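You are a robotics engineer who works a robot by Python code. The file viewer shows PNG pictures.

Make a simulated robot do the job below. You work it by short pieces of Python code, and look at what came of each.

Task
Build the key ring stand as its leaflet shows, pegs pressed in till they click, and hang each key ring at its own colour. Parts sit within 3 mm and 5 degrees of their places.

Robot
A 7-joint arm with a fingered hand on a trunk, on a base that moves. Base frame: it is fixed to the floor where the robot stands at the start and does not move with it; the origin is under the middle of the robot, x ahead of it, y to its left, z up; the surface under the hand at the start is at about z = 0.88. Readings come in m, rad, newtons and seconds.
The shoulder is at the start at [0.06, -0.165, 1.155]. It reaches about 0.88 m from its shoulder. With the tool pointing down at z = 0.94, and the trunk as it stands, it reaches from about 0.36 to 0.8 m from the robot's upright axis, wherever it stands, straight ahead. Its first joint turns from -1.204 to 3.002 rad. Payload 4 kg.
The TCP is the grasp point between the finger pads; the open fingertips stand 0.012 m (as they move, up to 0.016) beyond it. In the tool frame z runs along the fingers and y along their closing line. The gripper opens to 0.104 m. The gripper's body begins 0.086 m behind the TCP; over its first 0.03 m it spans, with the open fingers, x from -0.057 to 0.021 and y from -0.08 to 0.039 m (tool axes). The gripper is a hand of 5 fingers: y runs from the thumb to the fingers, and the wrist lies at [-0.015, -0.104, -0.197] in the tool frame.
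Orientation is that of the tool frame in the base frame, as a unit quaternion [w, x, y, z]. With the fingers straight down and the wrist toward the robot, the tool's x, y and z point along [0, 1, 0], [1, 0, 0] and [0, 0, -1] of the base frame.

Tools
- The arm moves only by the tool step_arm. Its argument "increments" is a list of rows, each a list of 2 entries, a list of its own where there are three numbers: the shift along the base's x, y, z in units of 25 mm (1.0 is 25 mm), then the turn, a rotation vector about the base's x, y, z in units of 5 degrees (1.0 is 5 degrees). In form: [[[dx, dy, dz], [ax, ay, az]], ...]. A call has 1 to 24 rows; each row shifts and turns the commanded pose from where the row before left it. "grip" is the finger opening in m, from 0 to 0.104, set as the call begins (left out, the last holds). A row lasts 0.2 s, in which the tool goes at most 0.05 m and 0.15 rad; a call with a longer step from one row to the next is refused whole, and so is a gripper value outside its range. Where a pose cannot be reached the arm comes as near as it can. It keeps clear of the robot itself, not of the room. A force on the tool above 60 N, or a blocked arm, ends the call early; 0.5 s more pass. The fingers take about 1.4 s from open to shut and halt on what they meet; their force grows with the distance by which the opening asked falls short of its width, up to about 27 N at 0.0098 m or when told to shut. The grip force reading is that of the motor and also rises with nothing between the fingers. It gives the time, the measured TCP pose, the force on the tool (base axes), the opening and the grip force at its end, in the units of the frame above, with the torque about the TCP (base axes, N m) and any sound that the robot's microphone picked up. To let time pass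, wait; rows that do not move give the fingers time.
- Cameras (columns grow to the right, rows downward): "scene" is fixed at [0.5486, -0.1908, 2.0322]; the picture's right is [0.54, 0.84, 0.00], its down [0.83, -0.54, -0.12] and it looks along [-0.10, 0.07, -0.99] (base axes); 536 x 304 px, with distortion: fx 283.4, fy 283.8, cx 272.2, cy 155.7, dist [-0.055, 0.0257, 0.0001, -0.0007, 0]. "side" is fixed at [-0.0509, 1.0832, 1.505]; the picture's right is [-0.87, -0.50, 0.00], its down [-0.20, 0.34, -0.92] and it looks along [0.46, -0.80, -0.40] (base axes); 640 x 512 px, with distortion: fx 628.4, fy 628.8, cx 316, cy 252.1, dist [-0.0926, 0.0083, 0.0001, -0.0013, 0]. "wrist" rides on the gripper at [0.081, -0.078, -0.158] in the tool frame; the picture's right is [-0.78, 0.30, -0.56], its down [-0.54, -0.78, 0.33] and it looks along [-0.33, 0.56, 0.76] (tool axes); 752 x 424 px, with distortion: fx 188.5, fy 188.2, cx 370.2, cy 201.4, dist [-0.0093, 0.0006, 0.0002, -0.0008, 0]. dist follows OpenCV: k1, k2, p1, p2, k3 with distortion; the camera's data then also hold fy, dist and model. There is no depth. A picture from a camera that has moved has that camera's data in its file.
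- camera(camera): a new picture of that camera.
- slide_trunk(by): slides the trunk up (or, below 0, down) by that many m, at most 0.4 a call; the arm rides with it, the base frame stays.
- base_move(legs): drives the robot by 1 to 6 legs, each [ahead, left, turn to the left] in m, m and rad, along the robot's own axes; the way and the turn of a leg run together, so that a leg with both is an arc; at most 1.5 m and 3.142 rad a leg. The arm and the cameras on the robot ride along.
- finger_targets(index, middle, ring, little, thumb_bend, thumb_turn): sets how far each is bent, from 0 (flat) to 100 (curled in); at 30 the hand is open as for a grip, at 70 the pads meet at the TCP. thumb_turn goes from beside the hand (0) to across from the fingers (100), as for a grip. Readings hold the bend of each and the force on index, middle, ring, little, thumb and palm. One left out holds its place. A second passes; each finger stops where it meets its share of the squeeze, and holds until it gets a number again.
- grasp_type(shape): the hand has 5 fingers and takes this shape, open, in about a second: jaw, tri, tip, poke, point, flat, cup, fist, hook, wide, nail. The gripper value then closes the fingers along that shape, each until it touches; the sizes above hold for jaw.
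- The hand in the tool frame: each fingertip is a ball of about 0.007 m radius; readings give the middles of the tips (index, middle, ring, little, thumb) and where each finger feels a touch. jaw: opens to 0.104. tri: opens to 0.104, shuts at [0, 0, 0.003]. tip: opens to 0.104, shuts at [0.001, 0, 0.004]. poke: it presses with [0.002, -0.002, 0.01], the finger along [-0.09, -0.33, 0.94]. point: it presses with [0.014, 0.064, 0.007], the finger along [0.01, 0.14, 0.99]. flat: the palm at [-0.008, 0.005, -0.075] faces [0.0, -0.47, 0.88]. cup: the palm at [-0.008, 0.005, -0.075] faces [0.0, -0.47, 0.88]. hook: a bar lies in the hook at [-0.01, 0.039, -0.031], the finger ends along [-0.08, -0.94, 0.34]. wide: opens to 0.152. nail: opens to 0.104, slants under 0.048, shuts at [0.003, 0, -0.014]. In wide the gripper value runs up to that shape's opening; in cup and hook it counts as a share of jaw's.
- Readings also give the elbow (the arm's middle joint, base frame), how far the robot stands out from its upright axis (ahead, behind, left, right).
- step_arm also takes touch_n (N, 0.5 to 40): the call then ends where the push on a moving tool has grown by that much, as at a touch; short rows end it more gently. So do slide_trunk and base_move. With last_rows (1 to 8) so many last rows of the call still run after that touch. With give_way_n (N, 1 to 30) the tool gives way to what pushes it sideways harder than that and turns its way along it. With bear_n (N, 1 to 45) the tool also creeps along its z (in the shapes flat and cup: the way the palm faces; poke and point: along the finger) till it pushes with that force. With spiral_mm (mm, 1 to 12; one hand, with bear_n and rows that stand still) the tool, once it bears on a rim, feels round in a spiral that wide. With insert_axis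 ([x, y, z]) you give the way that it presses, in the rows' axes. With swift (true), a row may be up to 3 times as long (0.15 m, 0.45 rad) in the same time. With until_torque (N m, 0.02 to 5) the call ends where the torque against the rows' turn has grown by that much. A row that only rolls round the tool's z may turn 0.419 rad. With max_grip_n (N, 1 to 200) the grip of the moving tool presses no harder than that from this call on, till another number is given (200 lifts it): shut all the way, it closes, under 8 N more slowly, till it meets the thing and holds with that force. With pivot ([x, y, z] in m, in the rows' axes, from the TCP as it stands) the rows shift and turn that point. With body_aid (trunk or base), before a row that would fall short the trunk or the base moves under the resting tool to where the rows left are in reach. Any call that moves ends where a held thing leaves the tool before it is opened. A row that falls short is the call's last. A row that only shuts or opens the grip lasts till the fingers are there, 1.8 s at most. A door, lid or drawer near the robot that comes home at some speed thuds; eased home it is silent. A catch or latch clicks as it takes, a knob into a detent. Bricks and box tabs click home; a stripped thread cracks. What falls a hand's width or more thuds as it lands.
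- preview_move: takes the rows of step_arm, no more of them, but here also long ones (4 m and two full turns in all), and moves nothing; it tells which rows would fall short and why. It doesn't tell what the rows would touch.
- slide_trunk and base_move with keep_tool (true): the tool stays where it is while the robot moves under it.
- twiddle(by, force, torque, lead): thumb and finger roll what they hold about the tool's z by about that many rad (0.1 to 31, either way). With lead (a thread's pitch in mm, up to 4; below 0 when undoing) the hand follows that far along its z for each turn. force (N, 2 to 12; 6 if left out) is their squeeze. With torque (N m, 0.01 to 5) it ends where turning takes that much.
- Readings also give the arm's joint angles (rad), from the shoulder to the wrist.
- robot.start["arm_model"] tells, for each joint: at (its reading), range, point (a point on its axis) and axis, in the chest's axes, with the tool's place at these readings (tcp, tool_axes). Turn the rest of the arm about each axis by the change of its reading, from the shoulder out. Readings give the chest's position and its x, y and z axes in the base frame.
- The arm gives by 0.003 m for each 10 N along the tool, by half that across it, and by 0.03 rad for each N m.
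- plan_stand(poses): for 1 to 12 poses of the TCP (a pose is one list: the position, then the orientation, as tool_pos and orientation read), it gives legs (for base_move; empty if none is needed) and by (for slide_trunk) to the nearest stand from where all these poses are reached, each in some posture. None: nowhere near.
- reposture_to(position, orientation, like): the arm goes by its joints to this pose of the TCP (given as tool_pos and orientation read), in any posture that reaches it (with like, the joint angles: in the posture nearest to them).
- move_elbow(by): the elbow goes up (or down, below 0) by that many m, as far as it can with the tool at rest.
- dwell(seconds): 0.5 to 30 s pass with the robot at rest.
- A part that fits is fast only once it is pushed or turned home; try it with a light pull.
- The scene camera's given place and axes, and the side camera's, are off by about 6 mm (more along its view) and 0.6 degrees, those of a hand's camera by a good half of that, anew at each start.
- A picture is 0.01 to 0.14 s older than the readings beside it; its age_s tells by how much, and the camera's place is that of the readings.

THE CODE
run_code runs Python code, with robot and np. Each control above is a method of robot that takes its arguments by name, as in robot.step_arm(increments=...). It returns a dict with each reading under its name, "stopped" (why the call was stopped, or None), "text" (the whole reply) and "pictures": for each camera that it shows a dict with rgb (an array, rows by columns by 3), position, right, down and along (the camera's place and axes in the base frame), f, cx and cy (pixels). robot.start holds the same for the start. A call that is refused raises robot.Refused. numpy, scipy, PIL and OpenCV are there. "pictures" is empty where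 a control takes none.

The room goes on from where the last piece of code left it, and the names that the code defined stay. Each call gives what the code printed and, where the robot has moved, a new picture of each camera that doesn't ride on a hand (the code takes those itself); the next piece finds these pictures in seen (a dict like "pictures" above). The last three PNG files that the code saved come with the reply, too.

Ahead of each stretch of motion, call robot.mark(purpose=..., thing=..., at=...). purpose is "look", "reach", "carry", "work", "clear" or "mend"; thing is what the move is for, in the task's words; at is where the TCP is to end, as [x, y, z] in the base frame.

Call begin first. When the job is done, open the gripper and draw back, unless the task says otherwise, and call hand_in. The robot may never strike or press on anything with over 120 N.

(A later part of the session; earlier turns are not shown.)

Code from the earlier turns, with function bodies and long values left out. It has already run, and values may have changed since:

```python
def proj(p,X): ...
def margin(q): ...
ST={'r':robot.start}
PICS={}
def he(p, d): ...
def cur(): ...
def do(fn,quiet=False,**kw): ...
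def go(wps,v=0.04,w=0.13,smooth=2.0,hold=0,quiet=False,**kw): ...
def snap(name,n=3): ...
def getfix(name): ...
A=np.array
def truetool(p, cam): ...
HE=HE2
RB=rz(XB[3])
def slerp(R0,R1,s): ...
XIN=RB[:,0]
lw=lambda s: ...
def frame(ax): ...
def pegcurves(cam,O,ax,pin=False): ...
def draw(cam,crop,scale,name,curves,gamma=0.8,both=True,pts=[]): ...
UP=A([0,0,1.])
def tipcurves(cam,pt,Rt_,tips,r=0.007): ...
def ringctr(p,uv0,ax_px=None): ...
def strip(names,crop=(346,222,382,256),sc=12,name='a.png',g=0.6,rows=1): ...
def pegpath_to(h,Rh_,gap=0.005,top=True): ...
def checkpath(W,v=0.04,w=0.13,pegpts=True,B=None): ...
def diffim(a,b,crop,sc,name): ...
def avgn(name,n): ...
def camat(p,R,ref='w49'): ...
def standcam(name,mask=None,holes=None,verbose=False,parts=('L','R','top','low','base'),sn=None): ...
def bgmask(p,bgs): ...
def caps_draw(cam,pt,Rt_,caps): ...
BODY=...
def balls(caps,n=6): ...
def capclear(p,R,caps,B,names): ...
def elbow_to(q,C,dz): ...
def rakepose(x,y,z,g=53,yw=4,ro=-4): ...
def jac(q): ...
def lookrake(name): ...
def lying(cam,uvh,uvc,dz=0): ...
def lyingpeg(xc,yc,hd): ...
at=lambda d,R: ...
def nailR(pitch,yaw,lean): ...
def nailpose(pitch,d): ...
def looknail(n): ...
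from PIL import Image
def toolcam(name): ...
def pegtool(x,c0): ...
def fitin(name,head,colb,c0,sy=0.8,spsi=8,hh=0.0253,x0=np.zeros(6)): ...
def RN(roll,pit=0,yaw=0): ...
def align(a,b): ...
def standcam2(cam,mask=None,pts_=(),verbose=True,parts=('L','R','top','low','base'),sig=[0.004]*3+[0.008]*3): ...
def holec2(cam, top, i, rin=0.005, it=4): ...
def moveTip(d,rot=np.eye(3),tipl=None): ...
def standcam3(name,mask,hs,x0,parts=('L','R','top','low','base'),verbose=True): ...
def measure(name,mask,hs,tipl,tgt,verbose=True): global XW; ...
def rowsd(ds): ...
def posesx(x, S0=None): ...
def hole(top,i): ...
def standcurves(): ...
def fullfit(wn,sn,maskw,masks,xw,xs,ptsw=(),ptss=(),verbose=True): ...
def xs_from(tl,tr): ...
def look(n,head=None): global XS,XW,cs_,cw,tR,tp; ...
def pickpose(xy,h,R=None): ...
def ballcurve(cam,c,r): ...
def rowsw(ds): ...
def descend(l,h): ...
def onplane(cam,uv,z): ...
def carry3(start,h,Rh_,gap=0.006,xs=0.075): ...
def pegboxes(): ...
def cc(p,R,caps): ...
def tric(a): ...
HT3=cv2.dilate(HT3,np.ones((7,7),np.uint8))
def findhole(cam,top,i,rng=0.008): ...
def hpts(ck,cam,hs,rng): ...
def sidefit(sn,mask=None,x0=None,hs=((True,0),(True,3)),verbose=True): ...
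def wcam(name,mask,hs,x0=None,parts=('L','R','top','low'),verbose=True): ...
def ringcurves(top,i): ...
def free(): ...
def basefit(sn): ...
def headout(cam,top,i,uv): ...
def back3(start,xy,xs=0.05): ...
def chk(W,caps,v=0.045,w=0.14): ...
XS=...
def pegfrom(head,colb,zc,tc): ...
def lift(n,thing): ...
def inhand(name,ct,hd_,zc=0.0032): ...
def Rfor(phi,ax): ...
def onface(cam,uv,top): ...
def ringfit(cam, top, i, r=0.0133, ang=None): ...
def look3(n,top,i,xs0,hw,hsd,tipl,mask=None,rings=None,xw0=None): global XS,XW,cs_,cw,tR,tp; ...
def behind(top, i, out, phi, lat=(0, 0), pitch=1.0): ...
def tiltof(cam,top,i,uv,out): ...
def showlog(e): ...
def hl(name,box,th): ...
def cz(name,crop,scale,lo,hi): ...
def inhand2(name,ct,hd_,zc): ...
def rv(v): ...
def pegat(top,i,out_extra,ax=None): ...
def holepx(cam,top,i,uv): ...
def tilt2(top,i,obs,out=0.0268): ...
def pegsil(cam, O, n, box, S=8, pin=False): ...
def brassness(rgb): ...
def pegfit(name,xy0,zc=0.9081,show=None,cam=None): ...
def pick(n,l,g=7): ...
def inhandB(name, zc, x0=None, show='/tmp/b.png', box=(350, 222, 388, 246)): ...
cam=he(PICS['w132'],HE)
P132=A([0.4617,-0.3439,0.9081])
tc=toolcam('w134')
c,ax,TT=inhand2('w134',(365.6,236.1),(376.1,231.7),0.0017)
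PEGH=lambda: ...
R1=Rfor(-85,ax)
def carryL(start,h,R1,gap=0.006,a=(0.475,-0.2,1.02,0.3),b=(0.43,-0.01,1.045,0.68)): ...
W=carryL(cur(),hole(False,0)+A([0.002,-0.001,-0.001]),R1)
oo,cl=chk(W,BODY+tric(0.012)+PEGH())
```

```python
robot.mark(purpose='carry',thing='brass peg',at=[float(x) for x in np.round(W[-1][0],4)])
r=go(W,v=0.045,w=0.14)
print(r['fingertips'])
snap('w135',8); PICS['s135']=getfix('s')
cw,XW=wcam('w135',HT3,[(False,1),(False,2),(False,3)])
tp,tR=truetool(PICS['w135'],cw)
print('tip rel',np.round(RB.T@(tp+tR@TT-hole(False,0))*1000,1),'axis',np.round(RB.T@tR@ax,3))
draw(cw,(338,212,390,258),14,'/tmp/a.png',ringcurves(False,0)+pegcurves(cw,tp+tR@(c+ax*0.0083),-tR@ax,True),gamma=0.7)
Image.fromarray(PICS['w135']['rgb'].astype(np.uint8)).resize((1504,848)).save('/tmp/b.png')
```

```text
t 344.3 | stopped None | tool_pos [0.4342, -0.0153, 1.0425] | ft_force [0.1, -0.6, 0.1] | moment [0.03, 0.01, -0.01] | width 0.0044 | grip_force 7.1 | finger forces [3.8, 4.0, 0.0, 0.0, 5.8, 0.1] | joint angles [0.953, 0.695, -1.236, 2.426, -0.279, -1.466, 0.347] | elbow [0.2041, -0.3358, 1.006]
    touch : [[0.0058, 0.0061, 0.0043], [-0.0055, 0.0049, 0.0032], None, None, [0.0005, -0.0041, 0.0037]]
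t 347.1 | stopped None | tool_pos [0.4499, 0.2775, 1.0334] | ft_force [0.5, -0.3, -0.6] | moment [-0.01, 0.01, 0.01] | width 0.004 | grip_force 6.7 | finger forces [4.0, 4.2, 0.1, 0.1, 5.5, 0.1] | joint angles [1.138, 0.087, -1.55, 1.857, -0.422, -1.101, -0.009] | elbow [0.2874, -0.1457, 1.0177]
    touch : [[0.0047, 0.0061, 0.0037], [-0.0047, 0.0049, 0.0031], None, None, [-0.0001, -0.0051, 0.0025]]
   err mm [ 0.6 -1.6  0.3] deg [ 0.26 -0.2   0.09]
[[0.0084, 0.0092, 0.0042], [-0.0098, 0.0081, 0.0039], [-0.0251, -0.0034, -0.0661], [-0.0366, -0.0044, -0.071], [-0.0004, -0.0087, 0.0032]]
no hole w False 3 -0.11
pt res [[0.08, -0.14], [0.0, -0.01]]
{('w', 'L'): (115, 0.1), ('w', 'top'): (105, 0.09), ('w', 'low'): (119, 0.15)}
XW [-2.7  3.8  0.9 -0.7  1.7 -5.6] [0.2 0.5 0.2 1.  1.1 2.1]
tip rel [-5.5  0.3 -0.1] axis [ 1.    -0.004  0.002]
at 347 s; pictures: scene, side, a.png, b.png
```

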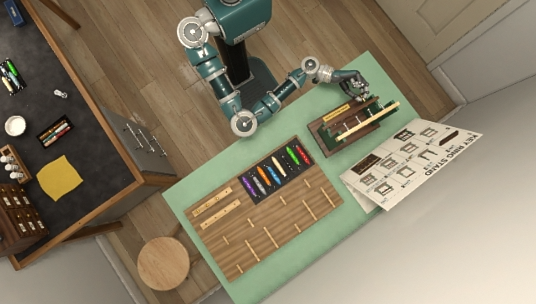

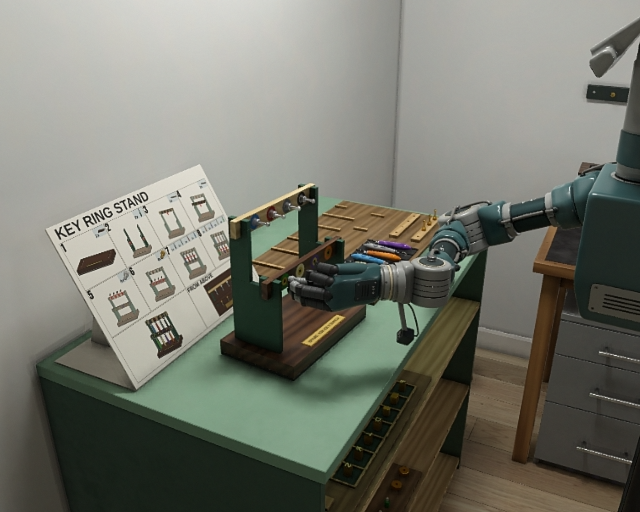

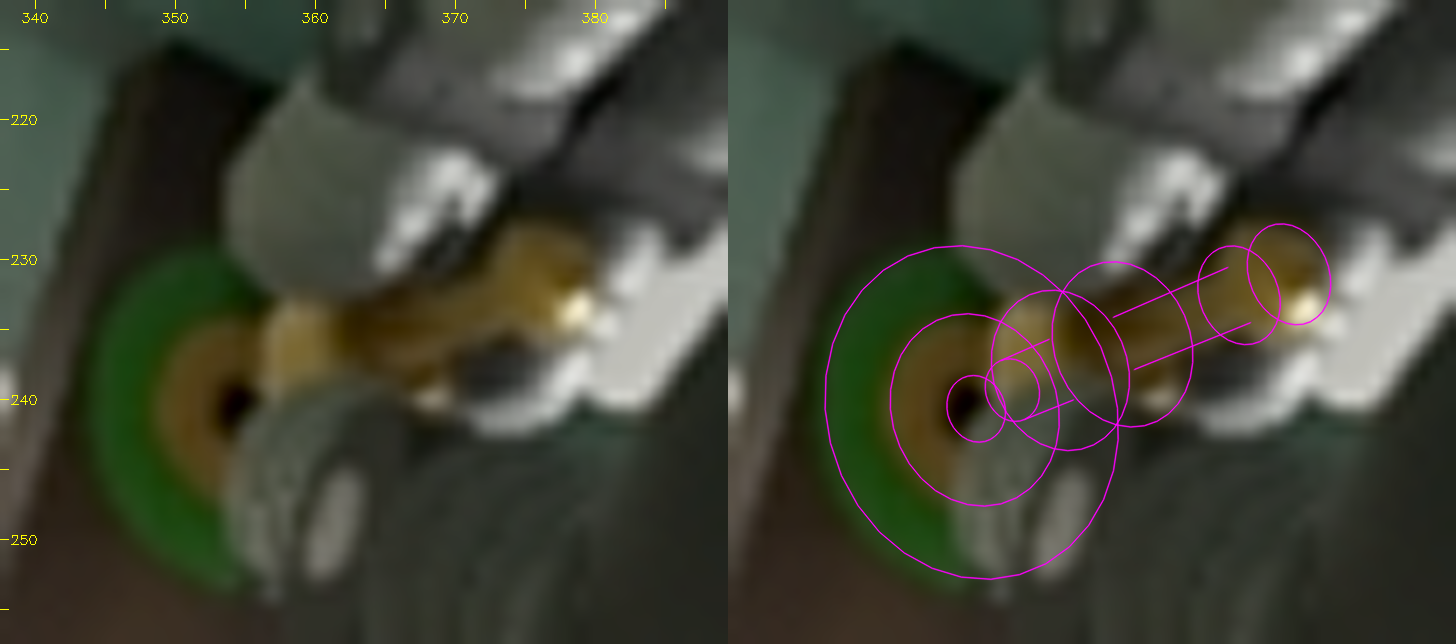

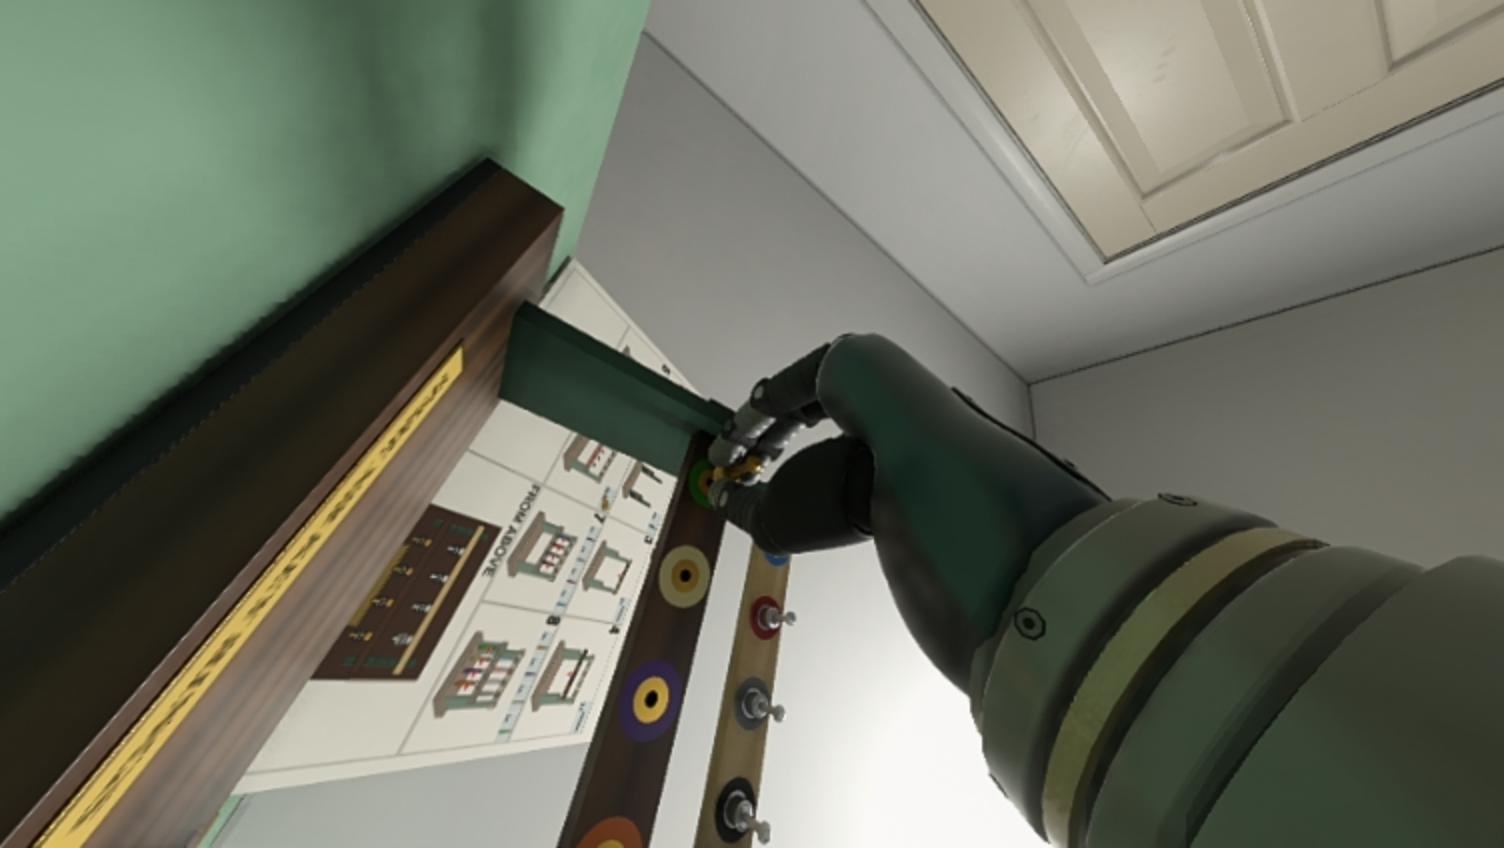

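```python
robot.mark(purpose='work',thing='brass peg',at=[float(x) for x in np.round(cur()[0]+XIN*0.017+UP*0.003,4)])
r=do('step_arm',increments=rowsd([[2,-0.2,0],[2,0,0],[1.5,0,0],[1.0,0,0.15]]+[[1.15,0,0.72]]*4+[[1.0,0,0]]*7),touch_n=5.0)
print(r.get('heard'),r['fingertips'])
snap('w136',8); PICS['s136']=getfix('s')
LW=[(False,0),(False,1),(False,2)]; LS=[(False,1),(False,2)]
rel=look3(136,False,0,xs_from(0.03,0.015),LW,LS,TT)
O_,n_=pegat(False,0,0.003)
draw(cw,(346,218,390,252),17,'/tmp/b.png',pegcurves(cw,O_,n_,True),gamma=0.7)
```

```text
t 350.3 | stopped stopped in row 13: the force on the tool changed by as much as was asked; the commanded pose now lies on the row's line, as far along as the tool got | tool_pos [0.4599, 0.278, 1.0358] | ft_force [-3.1, 0.0, 0.0] | moment [0.0, -0.01, 0.02] | width 0.0042 | grip_force 6.8 | finger forces [4.4, 4.5, 0.0, 0.1, 6.3, 0.0] | joint angles [1.161, 0.091, -1.55, 1.829, -0.408, -1.075, 0.009] | elbow [0.292, -0.1459, 1.0247]
    touch : [[0.0054, 0.007, 0.0036], [-0.0054, 0.0051, 0.0042], None, None, [-0.0003, -0.0033, 0.0022]]
    stopped in row 13 : the force on the tool changed by as much as was asked; the commanded pose now lies on the row's line, as far along as the tool got
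None [[0.0084, 0.0092, 0.0042], [-0.0098, 0.0081, 0.0039], [-0.0251, -0.0034, -0.0661], [-0.0366, -0.0044, -0.071], [-0.0004, -0.0087, 0.0032]]
pt res [[-0.03, -0.12], [-0.06, 0.07], [-0.09, -0.02], [-0.0, -0.03]]
{('w', 'L'): (99, 0.14), ('w', 'top'): (105, 0.08), ('w', 'low'): (108, 0.09), ('w', 'base'): (95, 0.18), ('s', 'L'): (129, 0.2), ('s', 'R'): (62, 0.14), ('s', 'top'): (87, 0.09), ('s', 'low'): (65, 0.12), ('s', 'base'): (55, 0.23)}
cam [-1.1  3.3  0.1 -1.8 -1.1 -0.7] tilts [33.6 20.3 -0.2  1.5] top [  6.5   0.4   0.2   0.7  -8.1 -19.6] low [ 4.   0.2  1.7  0.9 17.2 -7.9]
tip rel [-0.2  1.6  0.3]
at 350 s; pictures: scene, side, a.png, c.png, b.png
```

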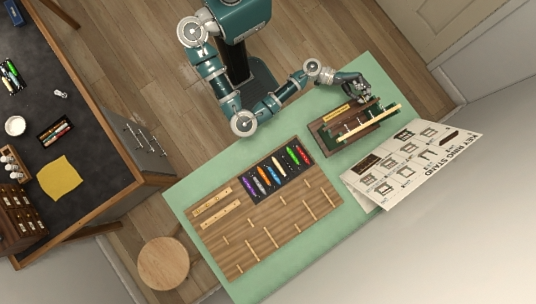

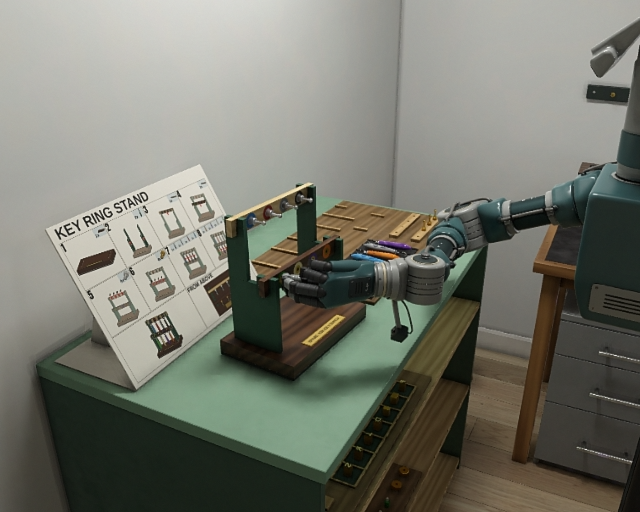

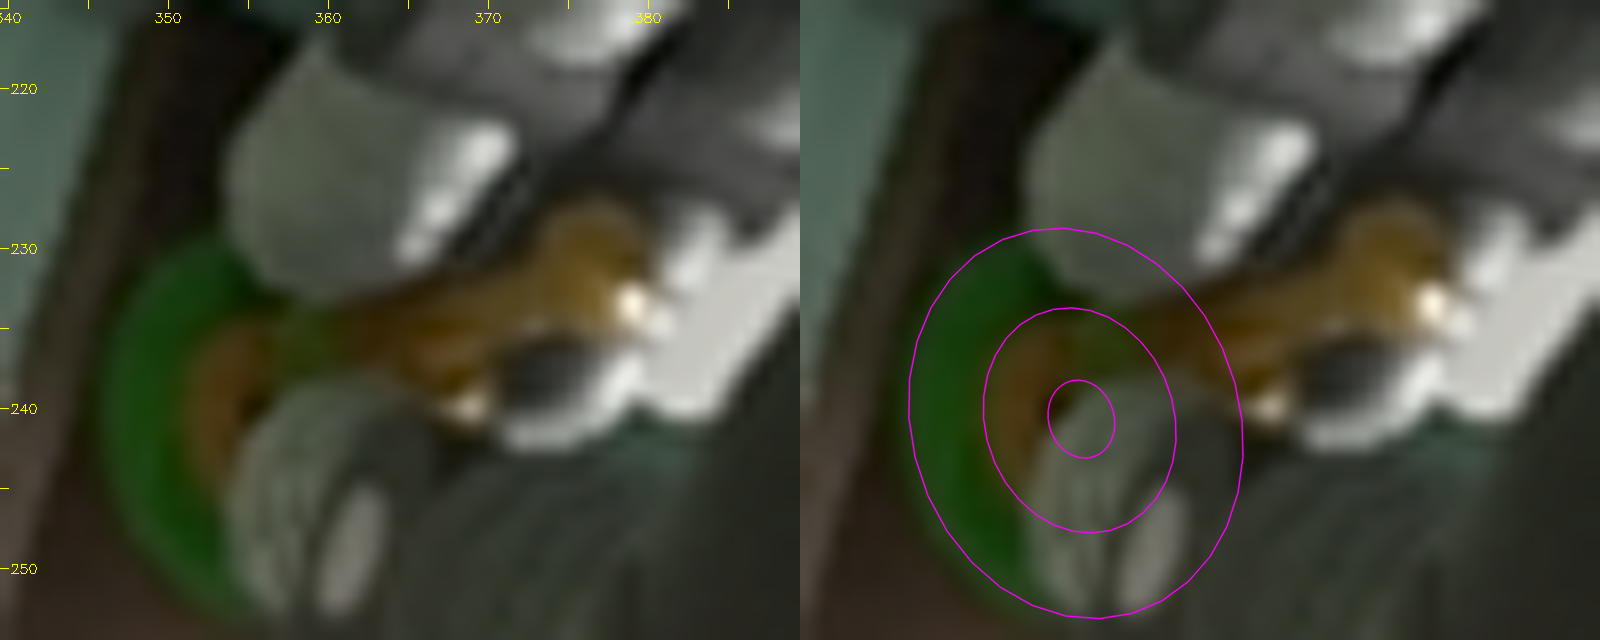

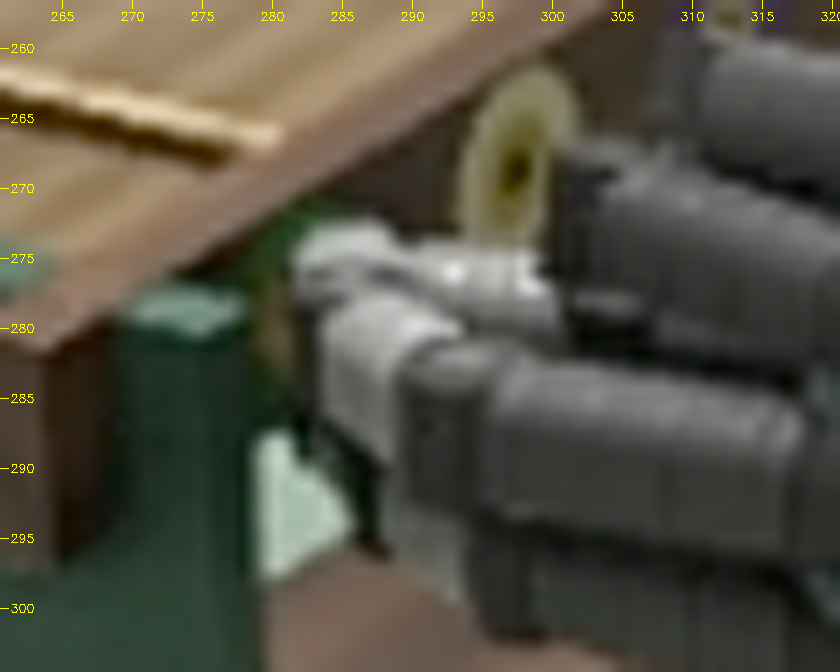

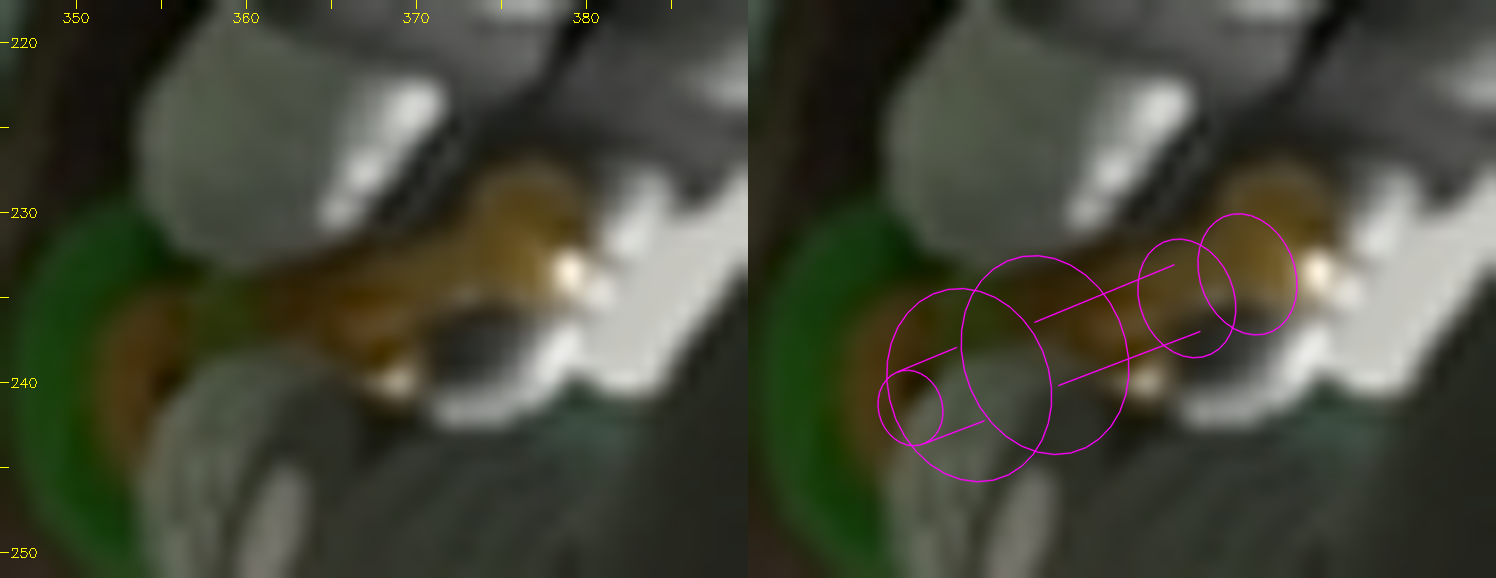

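```python
print(ST['r']['t'], ST['r']['tool_pos'])
r=do('step_arm',increments=rowsd([[-0.5,-0.6,0],[0,-0.7,0],[0.3,-0.5,0],[0.5,0,0],[0.5,0,0]]),touch_n=4.0)
print(r.get('heard'),r['fingertips'])
snap('w137',8); PICS['s137']=getfix('s')
rel=look3(137,False,0,XS,LW,LS,TT)
O_,n_=pegat(False,0,0.005)
draw(cw,(346,218,390,252),17,'/tmp/b.png',pegcurves(cw,O_,n_,True),gamma=0.7)
```

```text
350.3 [0.4599, 0.278, 1.0358]
t 351.6 | stopped None | tool_pos [0.459, 0.2773, 1.0361] | ft_force [-4.0, 0.3, 0.7] | moment [-0.02, 0.0, 0.03] | width 0.0042 | grip_force 6.6 | finger forces [4.4, 4.8, 0.1, 0.0, 6.2, 0.0] | joint angles [1.161, 0.096, -1.548, 1.833, -0.408, -1.07, 0.009] | elbow [0.2884, -0.1461, 1.024]
    touch : [[0.0048, 0.0064, 0.0036], [-0.0044, 0.0049, 0.0036], None, None, [-0.0001, -0.004, 0.0023]]
None [[0.0084, 0.0092, 0.0042], [-0.0098, 0.0081, 0.0039], [-0.0251, -0.0034, -0.0661], [-0.0366, -0.0044, -0.071], [-0.0004, -0.0087, 0.0032]]
pt res [[-0.1, -0.07], [-0.04, 0.04], [-0.06, -0.01], [-0.01, -0.03]]
{('w', 'L'): (98, 0.15), ('w', 'top'): (108, 0.1), ('w', 'low'): (106, 0.08), ('w', 'base'): (95, 0.19), ('s', 'L'): (123, 0.23), ('s', 'R'): (64, 0.14), ('s', 'top'): (87, 0.1), ('s', 'low'): (64, 0.2), ('s', 'base'): (57, 0.21)}
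cam [-2.8  2.  -0.2 -0.5 -2.5 -0.8] tilts [33.9 19.9  7.5 10.2] top [  6.3  -1.5   0.4   0.3  -9.9 -18.8] low [ 4.  -1.2  1.8  1.1  9.4 -6.1]
tip rel [-0.3  1.1  0.2]
at 352 s; pictures: scene, side, a.png, c.png, b.png
```

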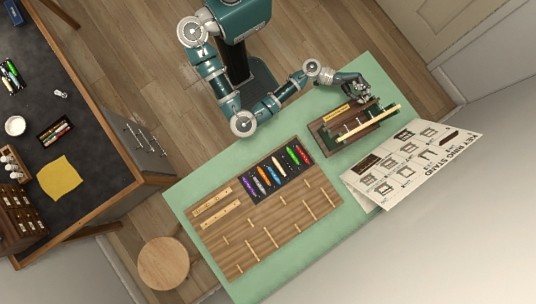

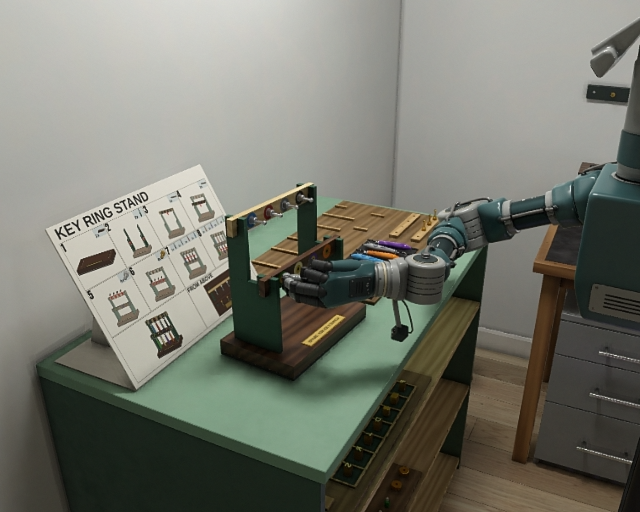

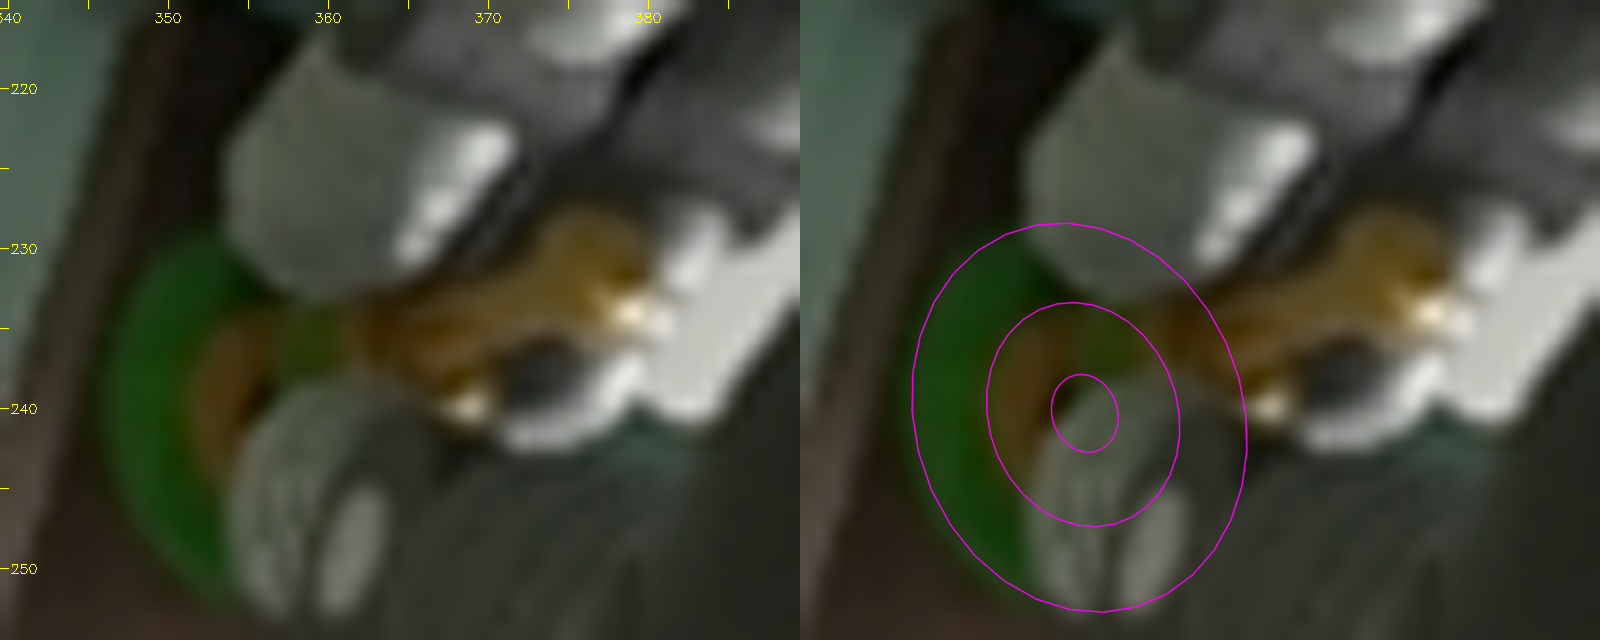

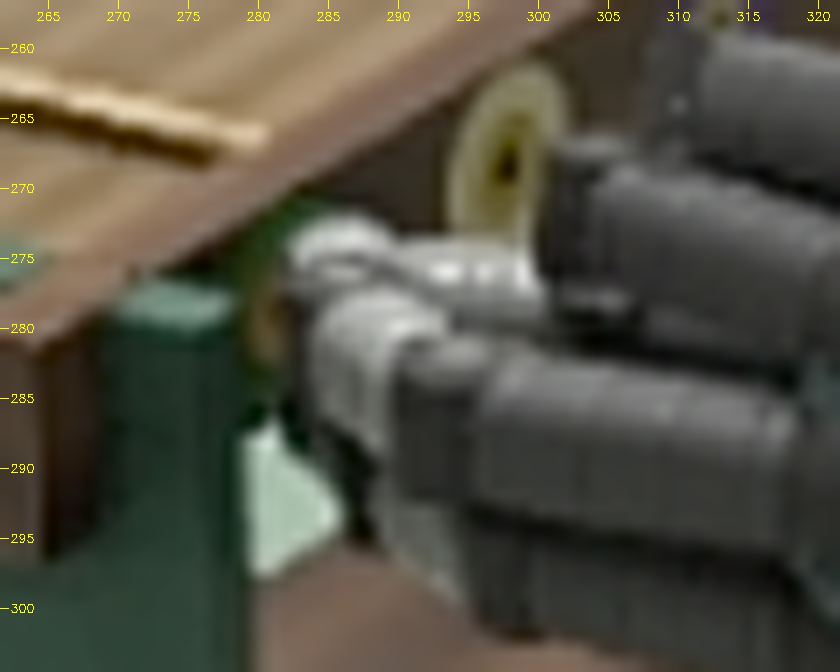

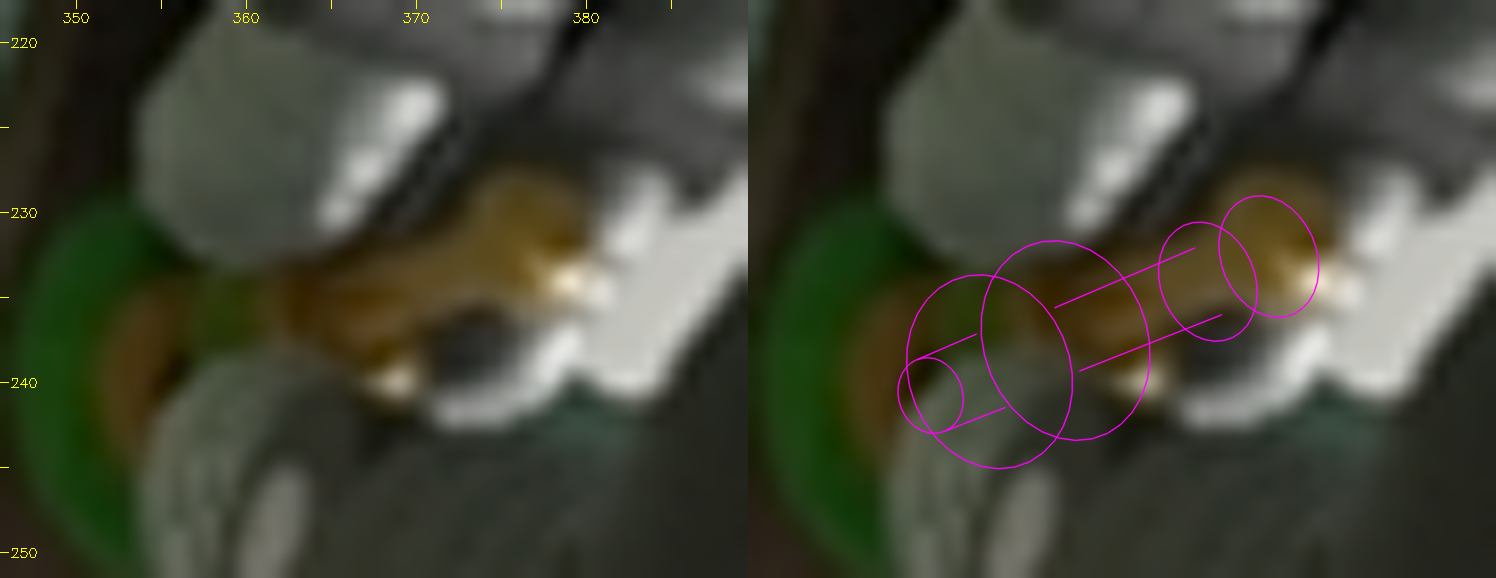

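```python
r=do('step_arm',increments=rowsd([[-0.6,-0.6,-0.1],[0,-0.7,-0.1],[0,-0.6,0],[0.4,-0.3,0],[0.4,0,0]]),touch_n=4.0)
print(r.get('heard'),r['fingertips'])
snap('w138',8); PICS['s138']=getfix('s')
rel=look3(138,False,0,XS,LW,LS,TT)
O_,n_=pegat(False,0,0.005)
draw(cw,(346,218,390,252),17,'/tmp/b.png',pegcurves(cw,O_,n_,True),gamma=0.7)
```

```text
t 352.7 | stopped None | tool_pos [0.4611, 0.276, 1.0361] | ft_force [-3.8, 1.7, 1.3] | moment [-0.01, -0.02, 0.02] | width 0.0042 | grip_force 6.6 | finger forces [4.5, 4.9, 0.0, 0.0, 5.8, 0.1] | joint angles [1.159, 0.103, -1.548, 1.841, -0.41, -1.07, 0.009] | elbow [0.2866, -0.1477, 1.0263]
    touch : [[0.0059, 0.0054, 0.0039], [-0.005, 0.0054, 0.0026], None, None, [-0.0004, -0.0036, 0.0031]]
None [[0.0084, 0.0092, 0.0042], [-0.0098, 0.0081, 0.0039], [-0.0251, -0.0034, -0.0661], [-0.0366, -0.0044, -0.071], [-0.0004, -0.0087, 0.0032]]
pt res [[-0.03, -0.15], [-0.05, 0.08], [0.01, -0.01], [-0.03, -0.03]]
{('w', 'L'): (98, 0.13), ('w', 'top'): (108, 0.1), ('w', 'low'): (106, 0.08), ('w', 'base'): (96, 0.21), ('s', 'L'): (127, 0.19), ('s', 'R'): (55, 0.14), ('s', 'top'): (90, 0.12), ('s', 'low'): (64, 0.22), ('s', 'base'): (55, 0.24)}
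cam [-1.3  2.3  0.5 -1.9 -2.1 -2.5] tilts [32.6 15.3 15.  19.3] top [  6.2  -2.8   0.3  -0.2  -1.2 -20.7] low [ 3.9 -1.8  1.5  1.4  3.3 -6.4]
tip rel [0.2 0.4 0. ]
at 353 s; pictures: scene, side, a.png, c.png, b.png
```

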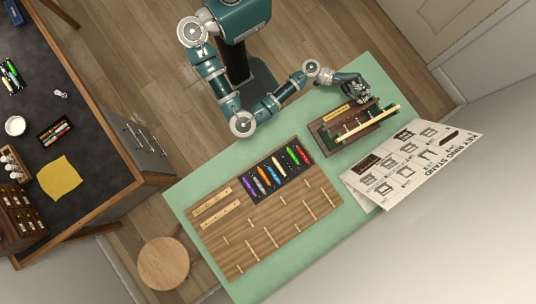

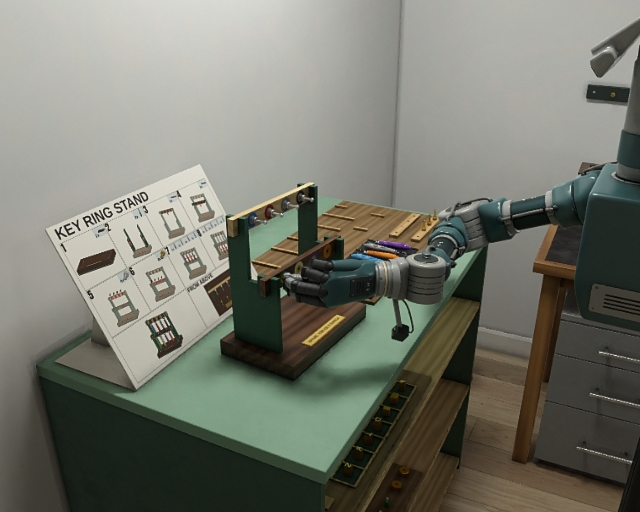

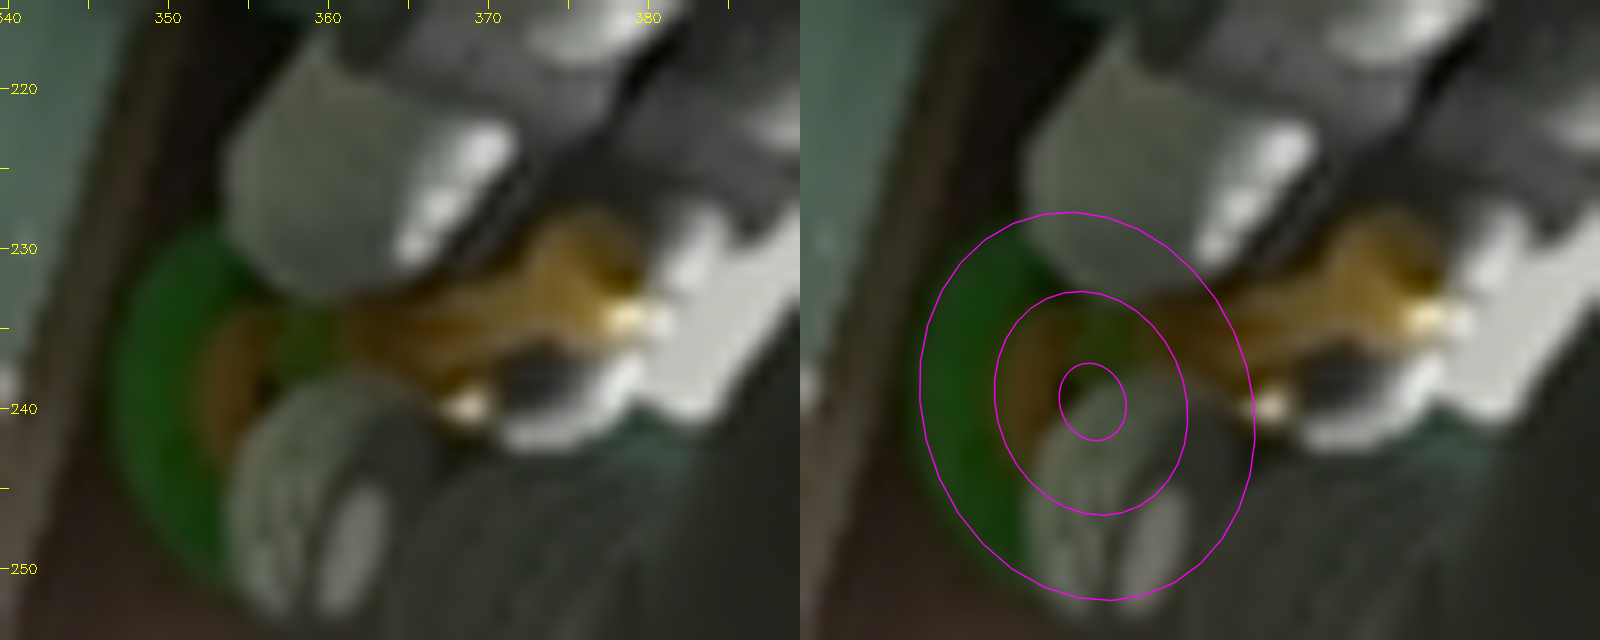

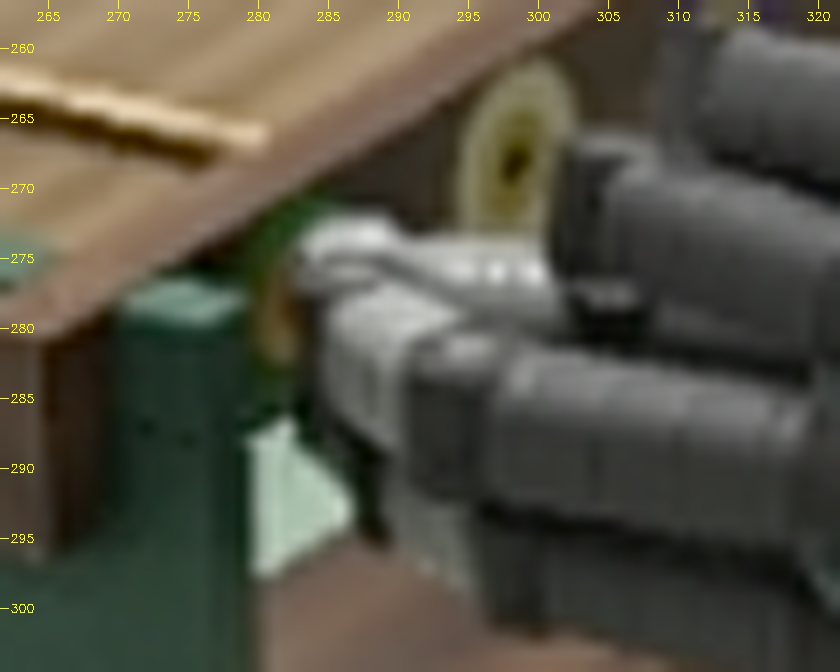

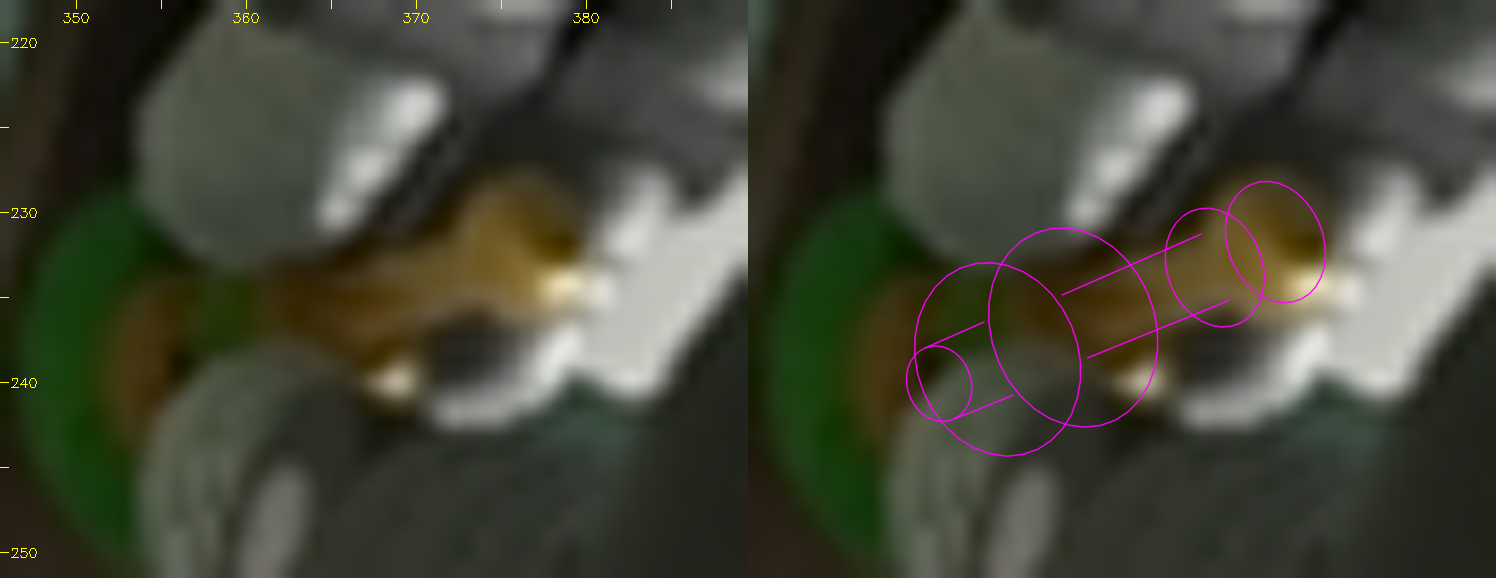

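```python
r=do('step_arm',increments=rowsd([[0.8,0.1,0],[0.8,0.2,0.1],[0.8,0.3,0.1],[0.8,0.3,0.1]]+[[0.8,0,0]]*6),touch_n=4.5)
print(r.get('heard'),r['fingertips'])
snap('w139',8); PICS['s139']=getfix('s')
rel=look3(139,False,0,XS,LW,LS,TT)
O_,n_=pegat(False,0,0.003)
draw(cw,(346,218,390,252),17,'/tmp/b.png',pegcurves(cw,O_,n_,True),gamma=0.7)
```

```text
t 355.2 | stopped stopped in row 10: the force on the tool changed by as much as was asked; the commanded pose now lies on the row's line, as far along as the tool got | tool_pos [0.4642, 0.275, 1.0361] | ft_force [-1.5, 1.1, 0.9] | moment [-0.01, -0.02, 0.02] | width 0.0046 | grip_force 7.0 | finger forces [6.2, 6.6, 0.0, 0.1, 6.4, 0.0] | joint angles [1.159, 0.105, -1.543, 1.829, -0.407, -1.054, 0.009] | elbow [0.2866, -0.1477, 1.0263]
    touch : [[0.0036, 0.0056, 0.0043], [-0.0049, 0.0046, 0.004], None, None, [0.0002, -0.0032, 0.0032]]
    stopped in row 10 : the force on the tool changed by as much as was asked; the commanded pose now lies on the row's line, as far along as the tool got
None [[0.0075, 0.0097, 0.0044], [-0.0086, 0.0086, 0.003], [-0.0251, -0.0034, -0.0661], [-0.0366, -0.0044, -0.071], [-0.0007, -0.0104, 0.003]]
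pt res [[-0.03, -0.02], [0.02, 0.04], [0.06, 0.0], [-0.01, -0.04]]
{('w', 'L'): (94, 0.14), ('w', 'top'): (104, 0.1), ('w', 'low'): (101, 0.08), ('w', 'base'): (97, 0.24), ('s', 'L'): (130, 0.22), ('s', 'R'): (60, 0.13), ('s', 'top'): (85, 0.13), ('s', 'low'): (63, 0.21), ('s', 'base'): (57, 0.22)}
cam [-0.6  3.  -1.  -2.  -2.8 -0.5] tilts [37.9 28.5  5.4  6.5] top [  8.2  -0.9   0.4  -1.1 -13.9  -9.7] low [ 5.  -0.4  2.2 -1.  11.4 -1.1]
tip rel [ 3.8 -0.5 -0.2]
at 355 s; pictures: scene, side, a.png, c.png, b.png
```

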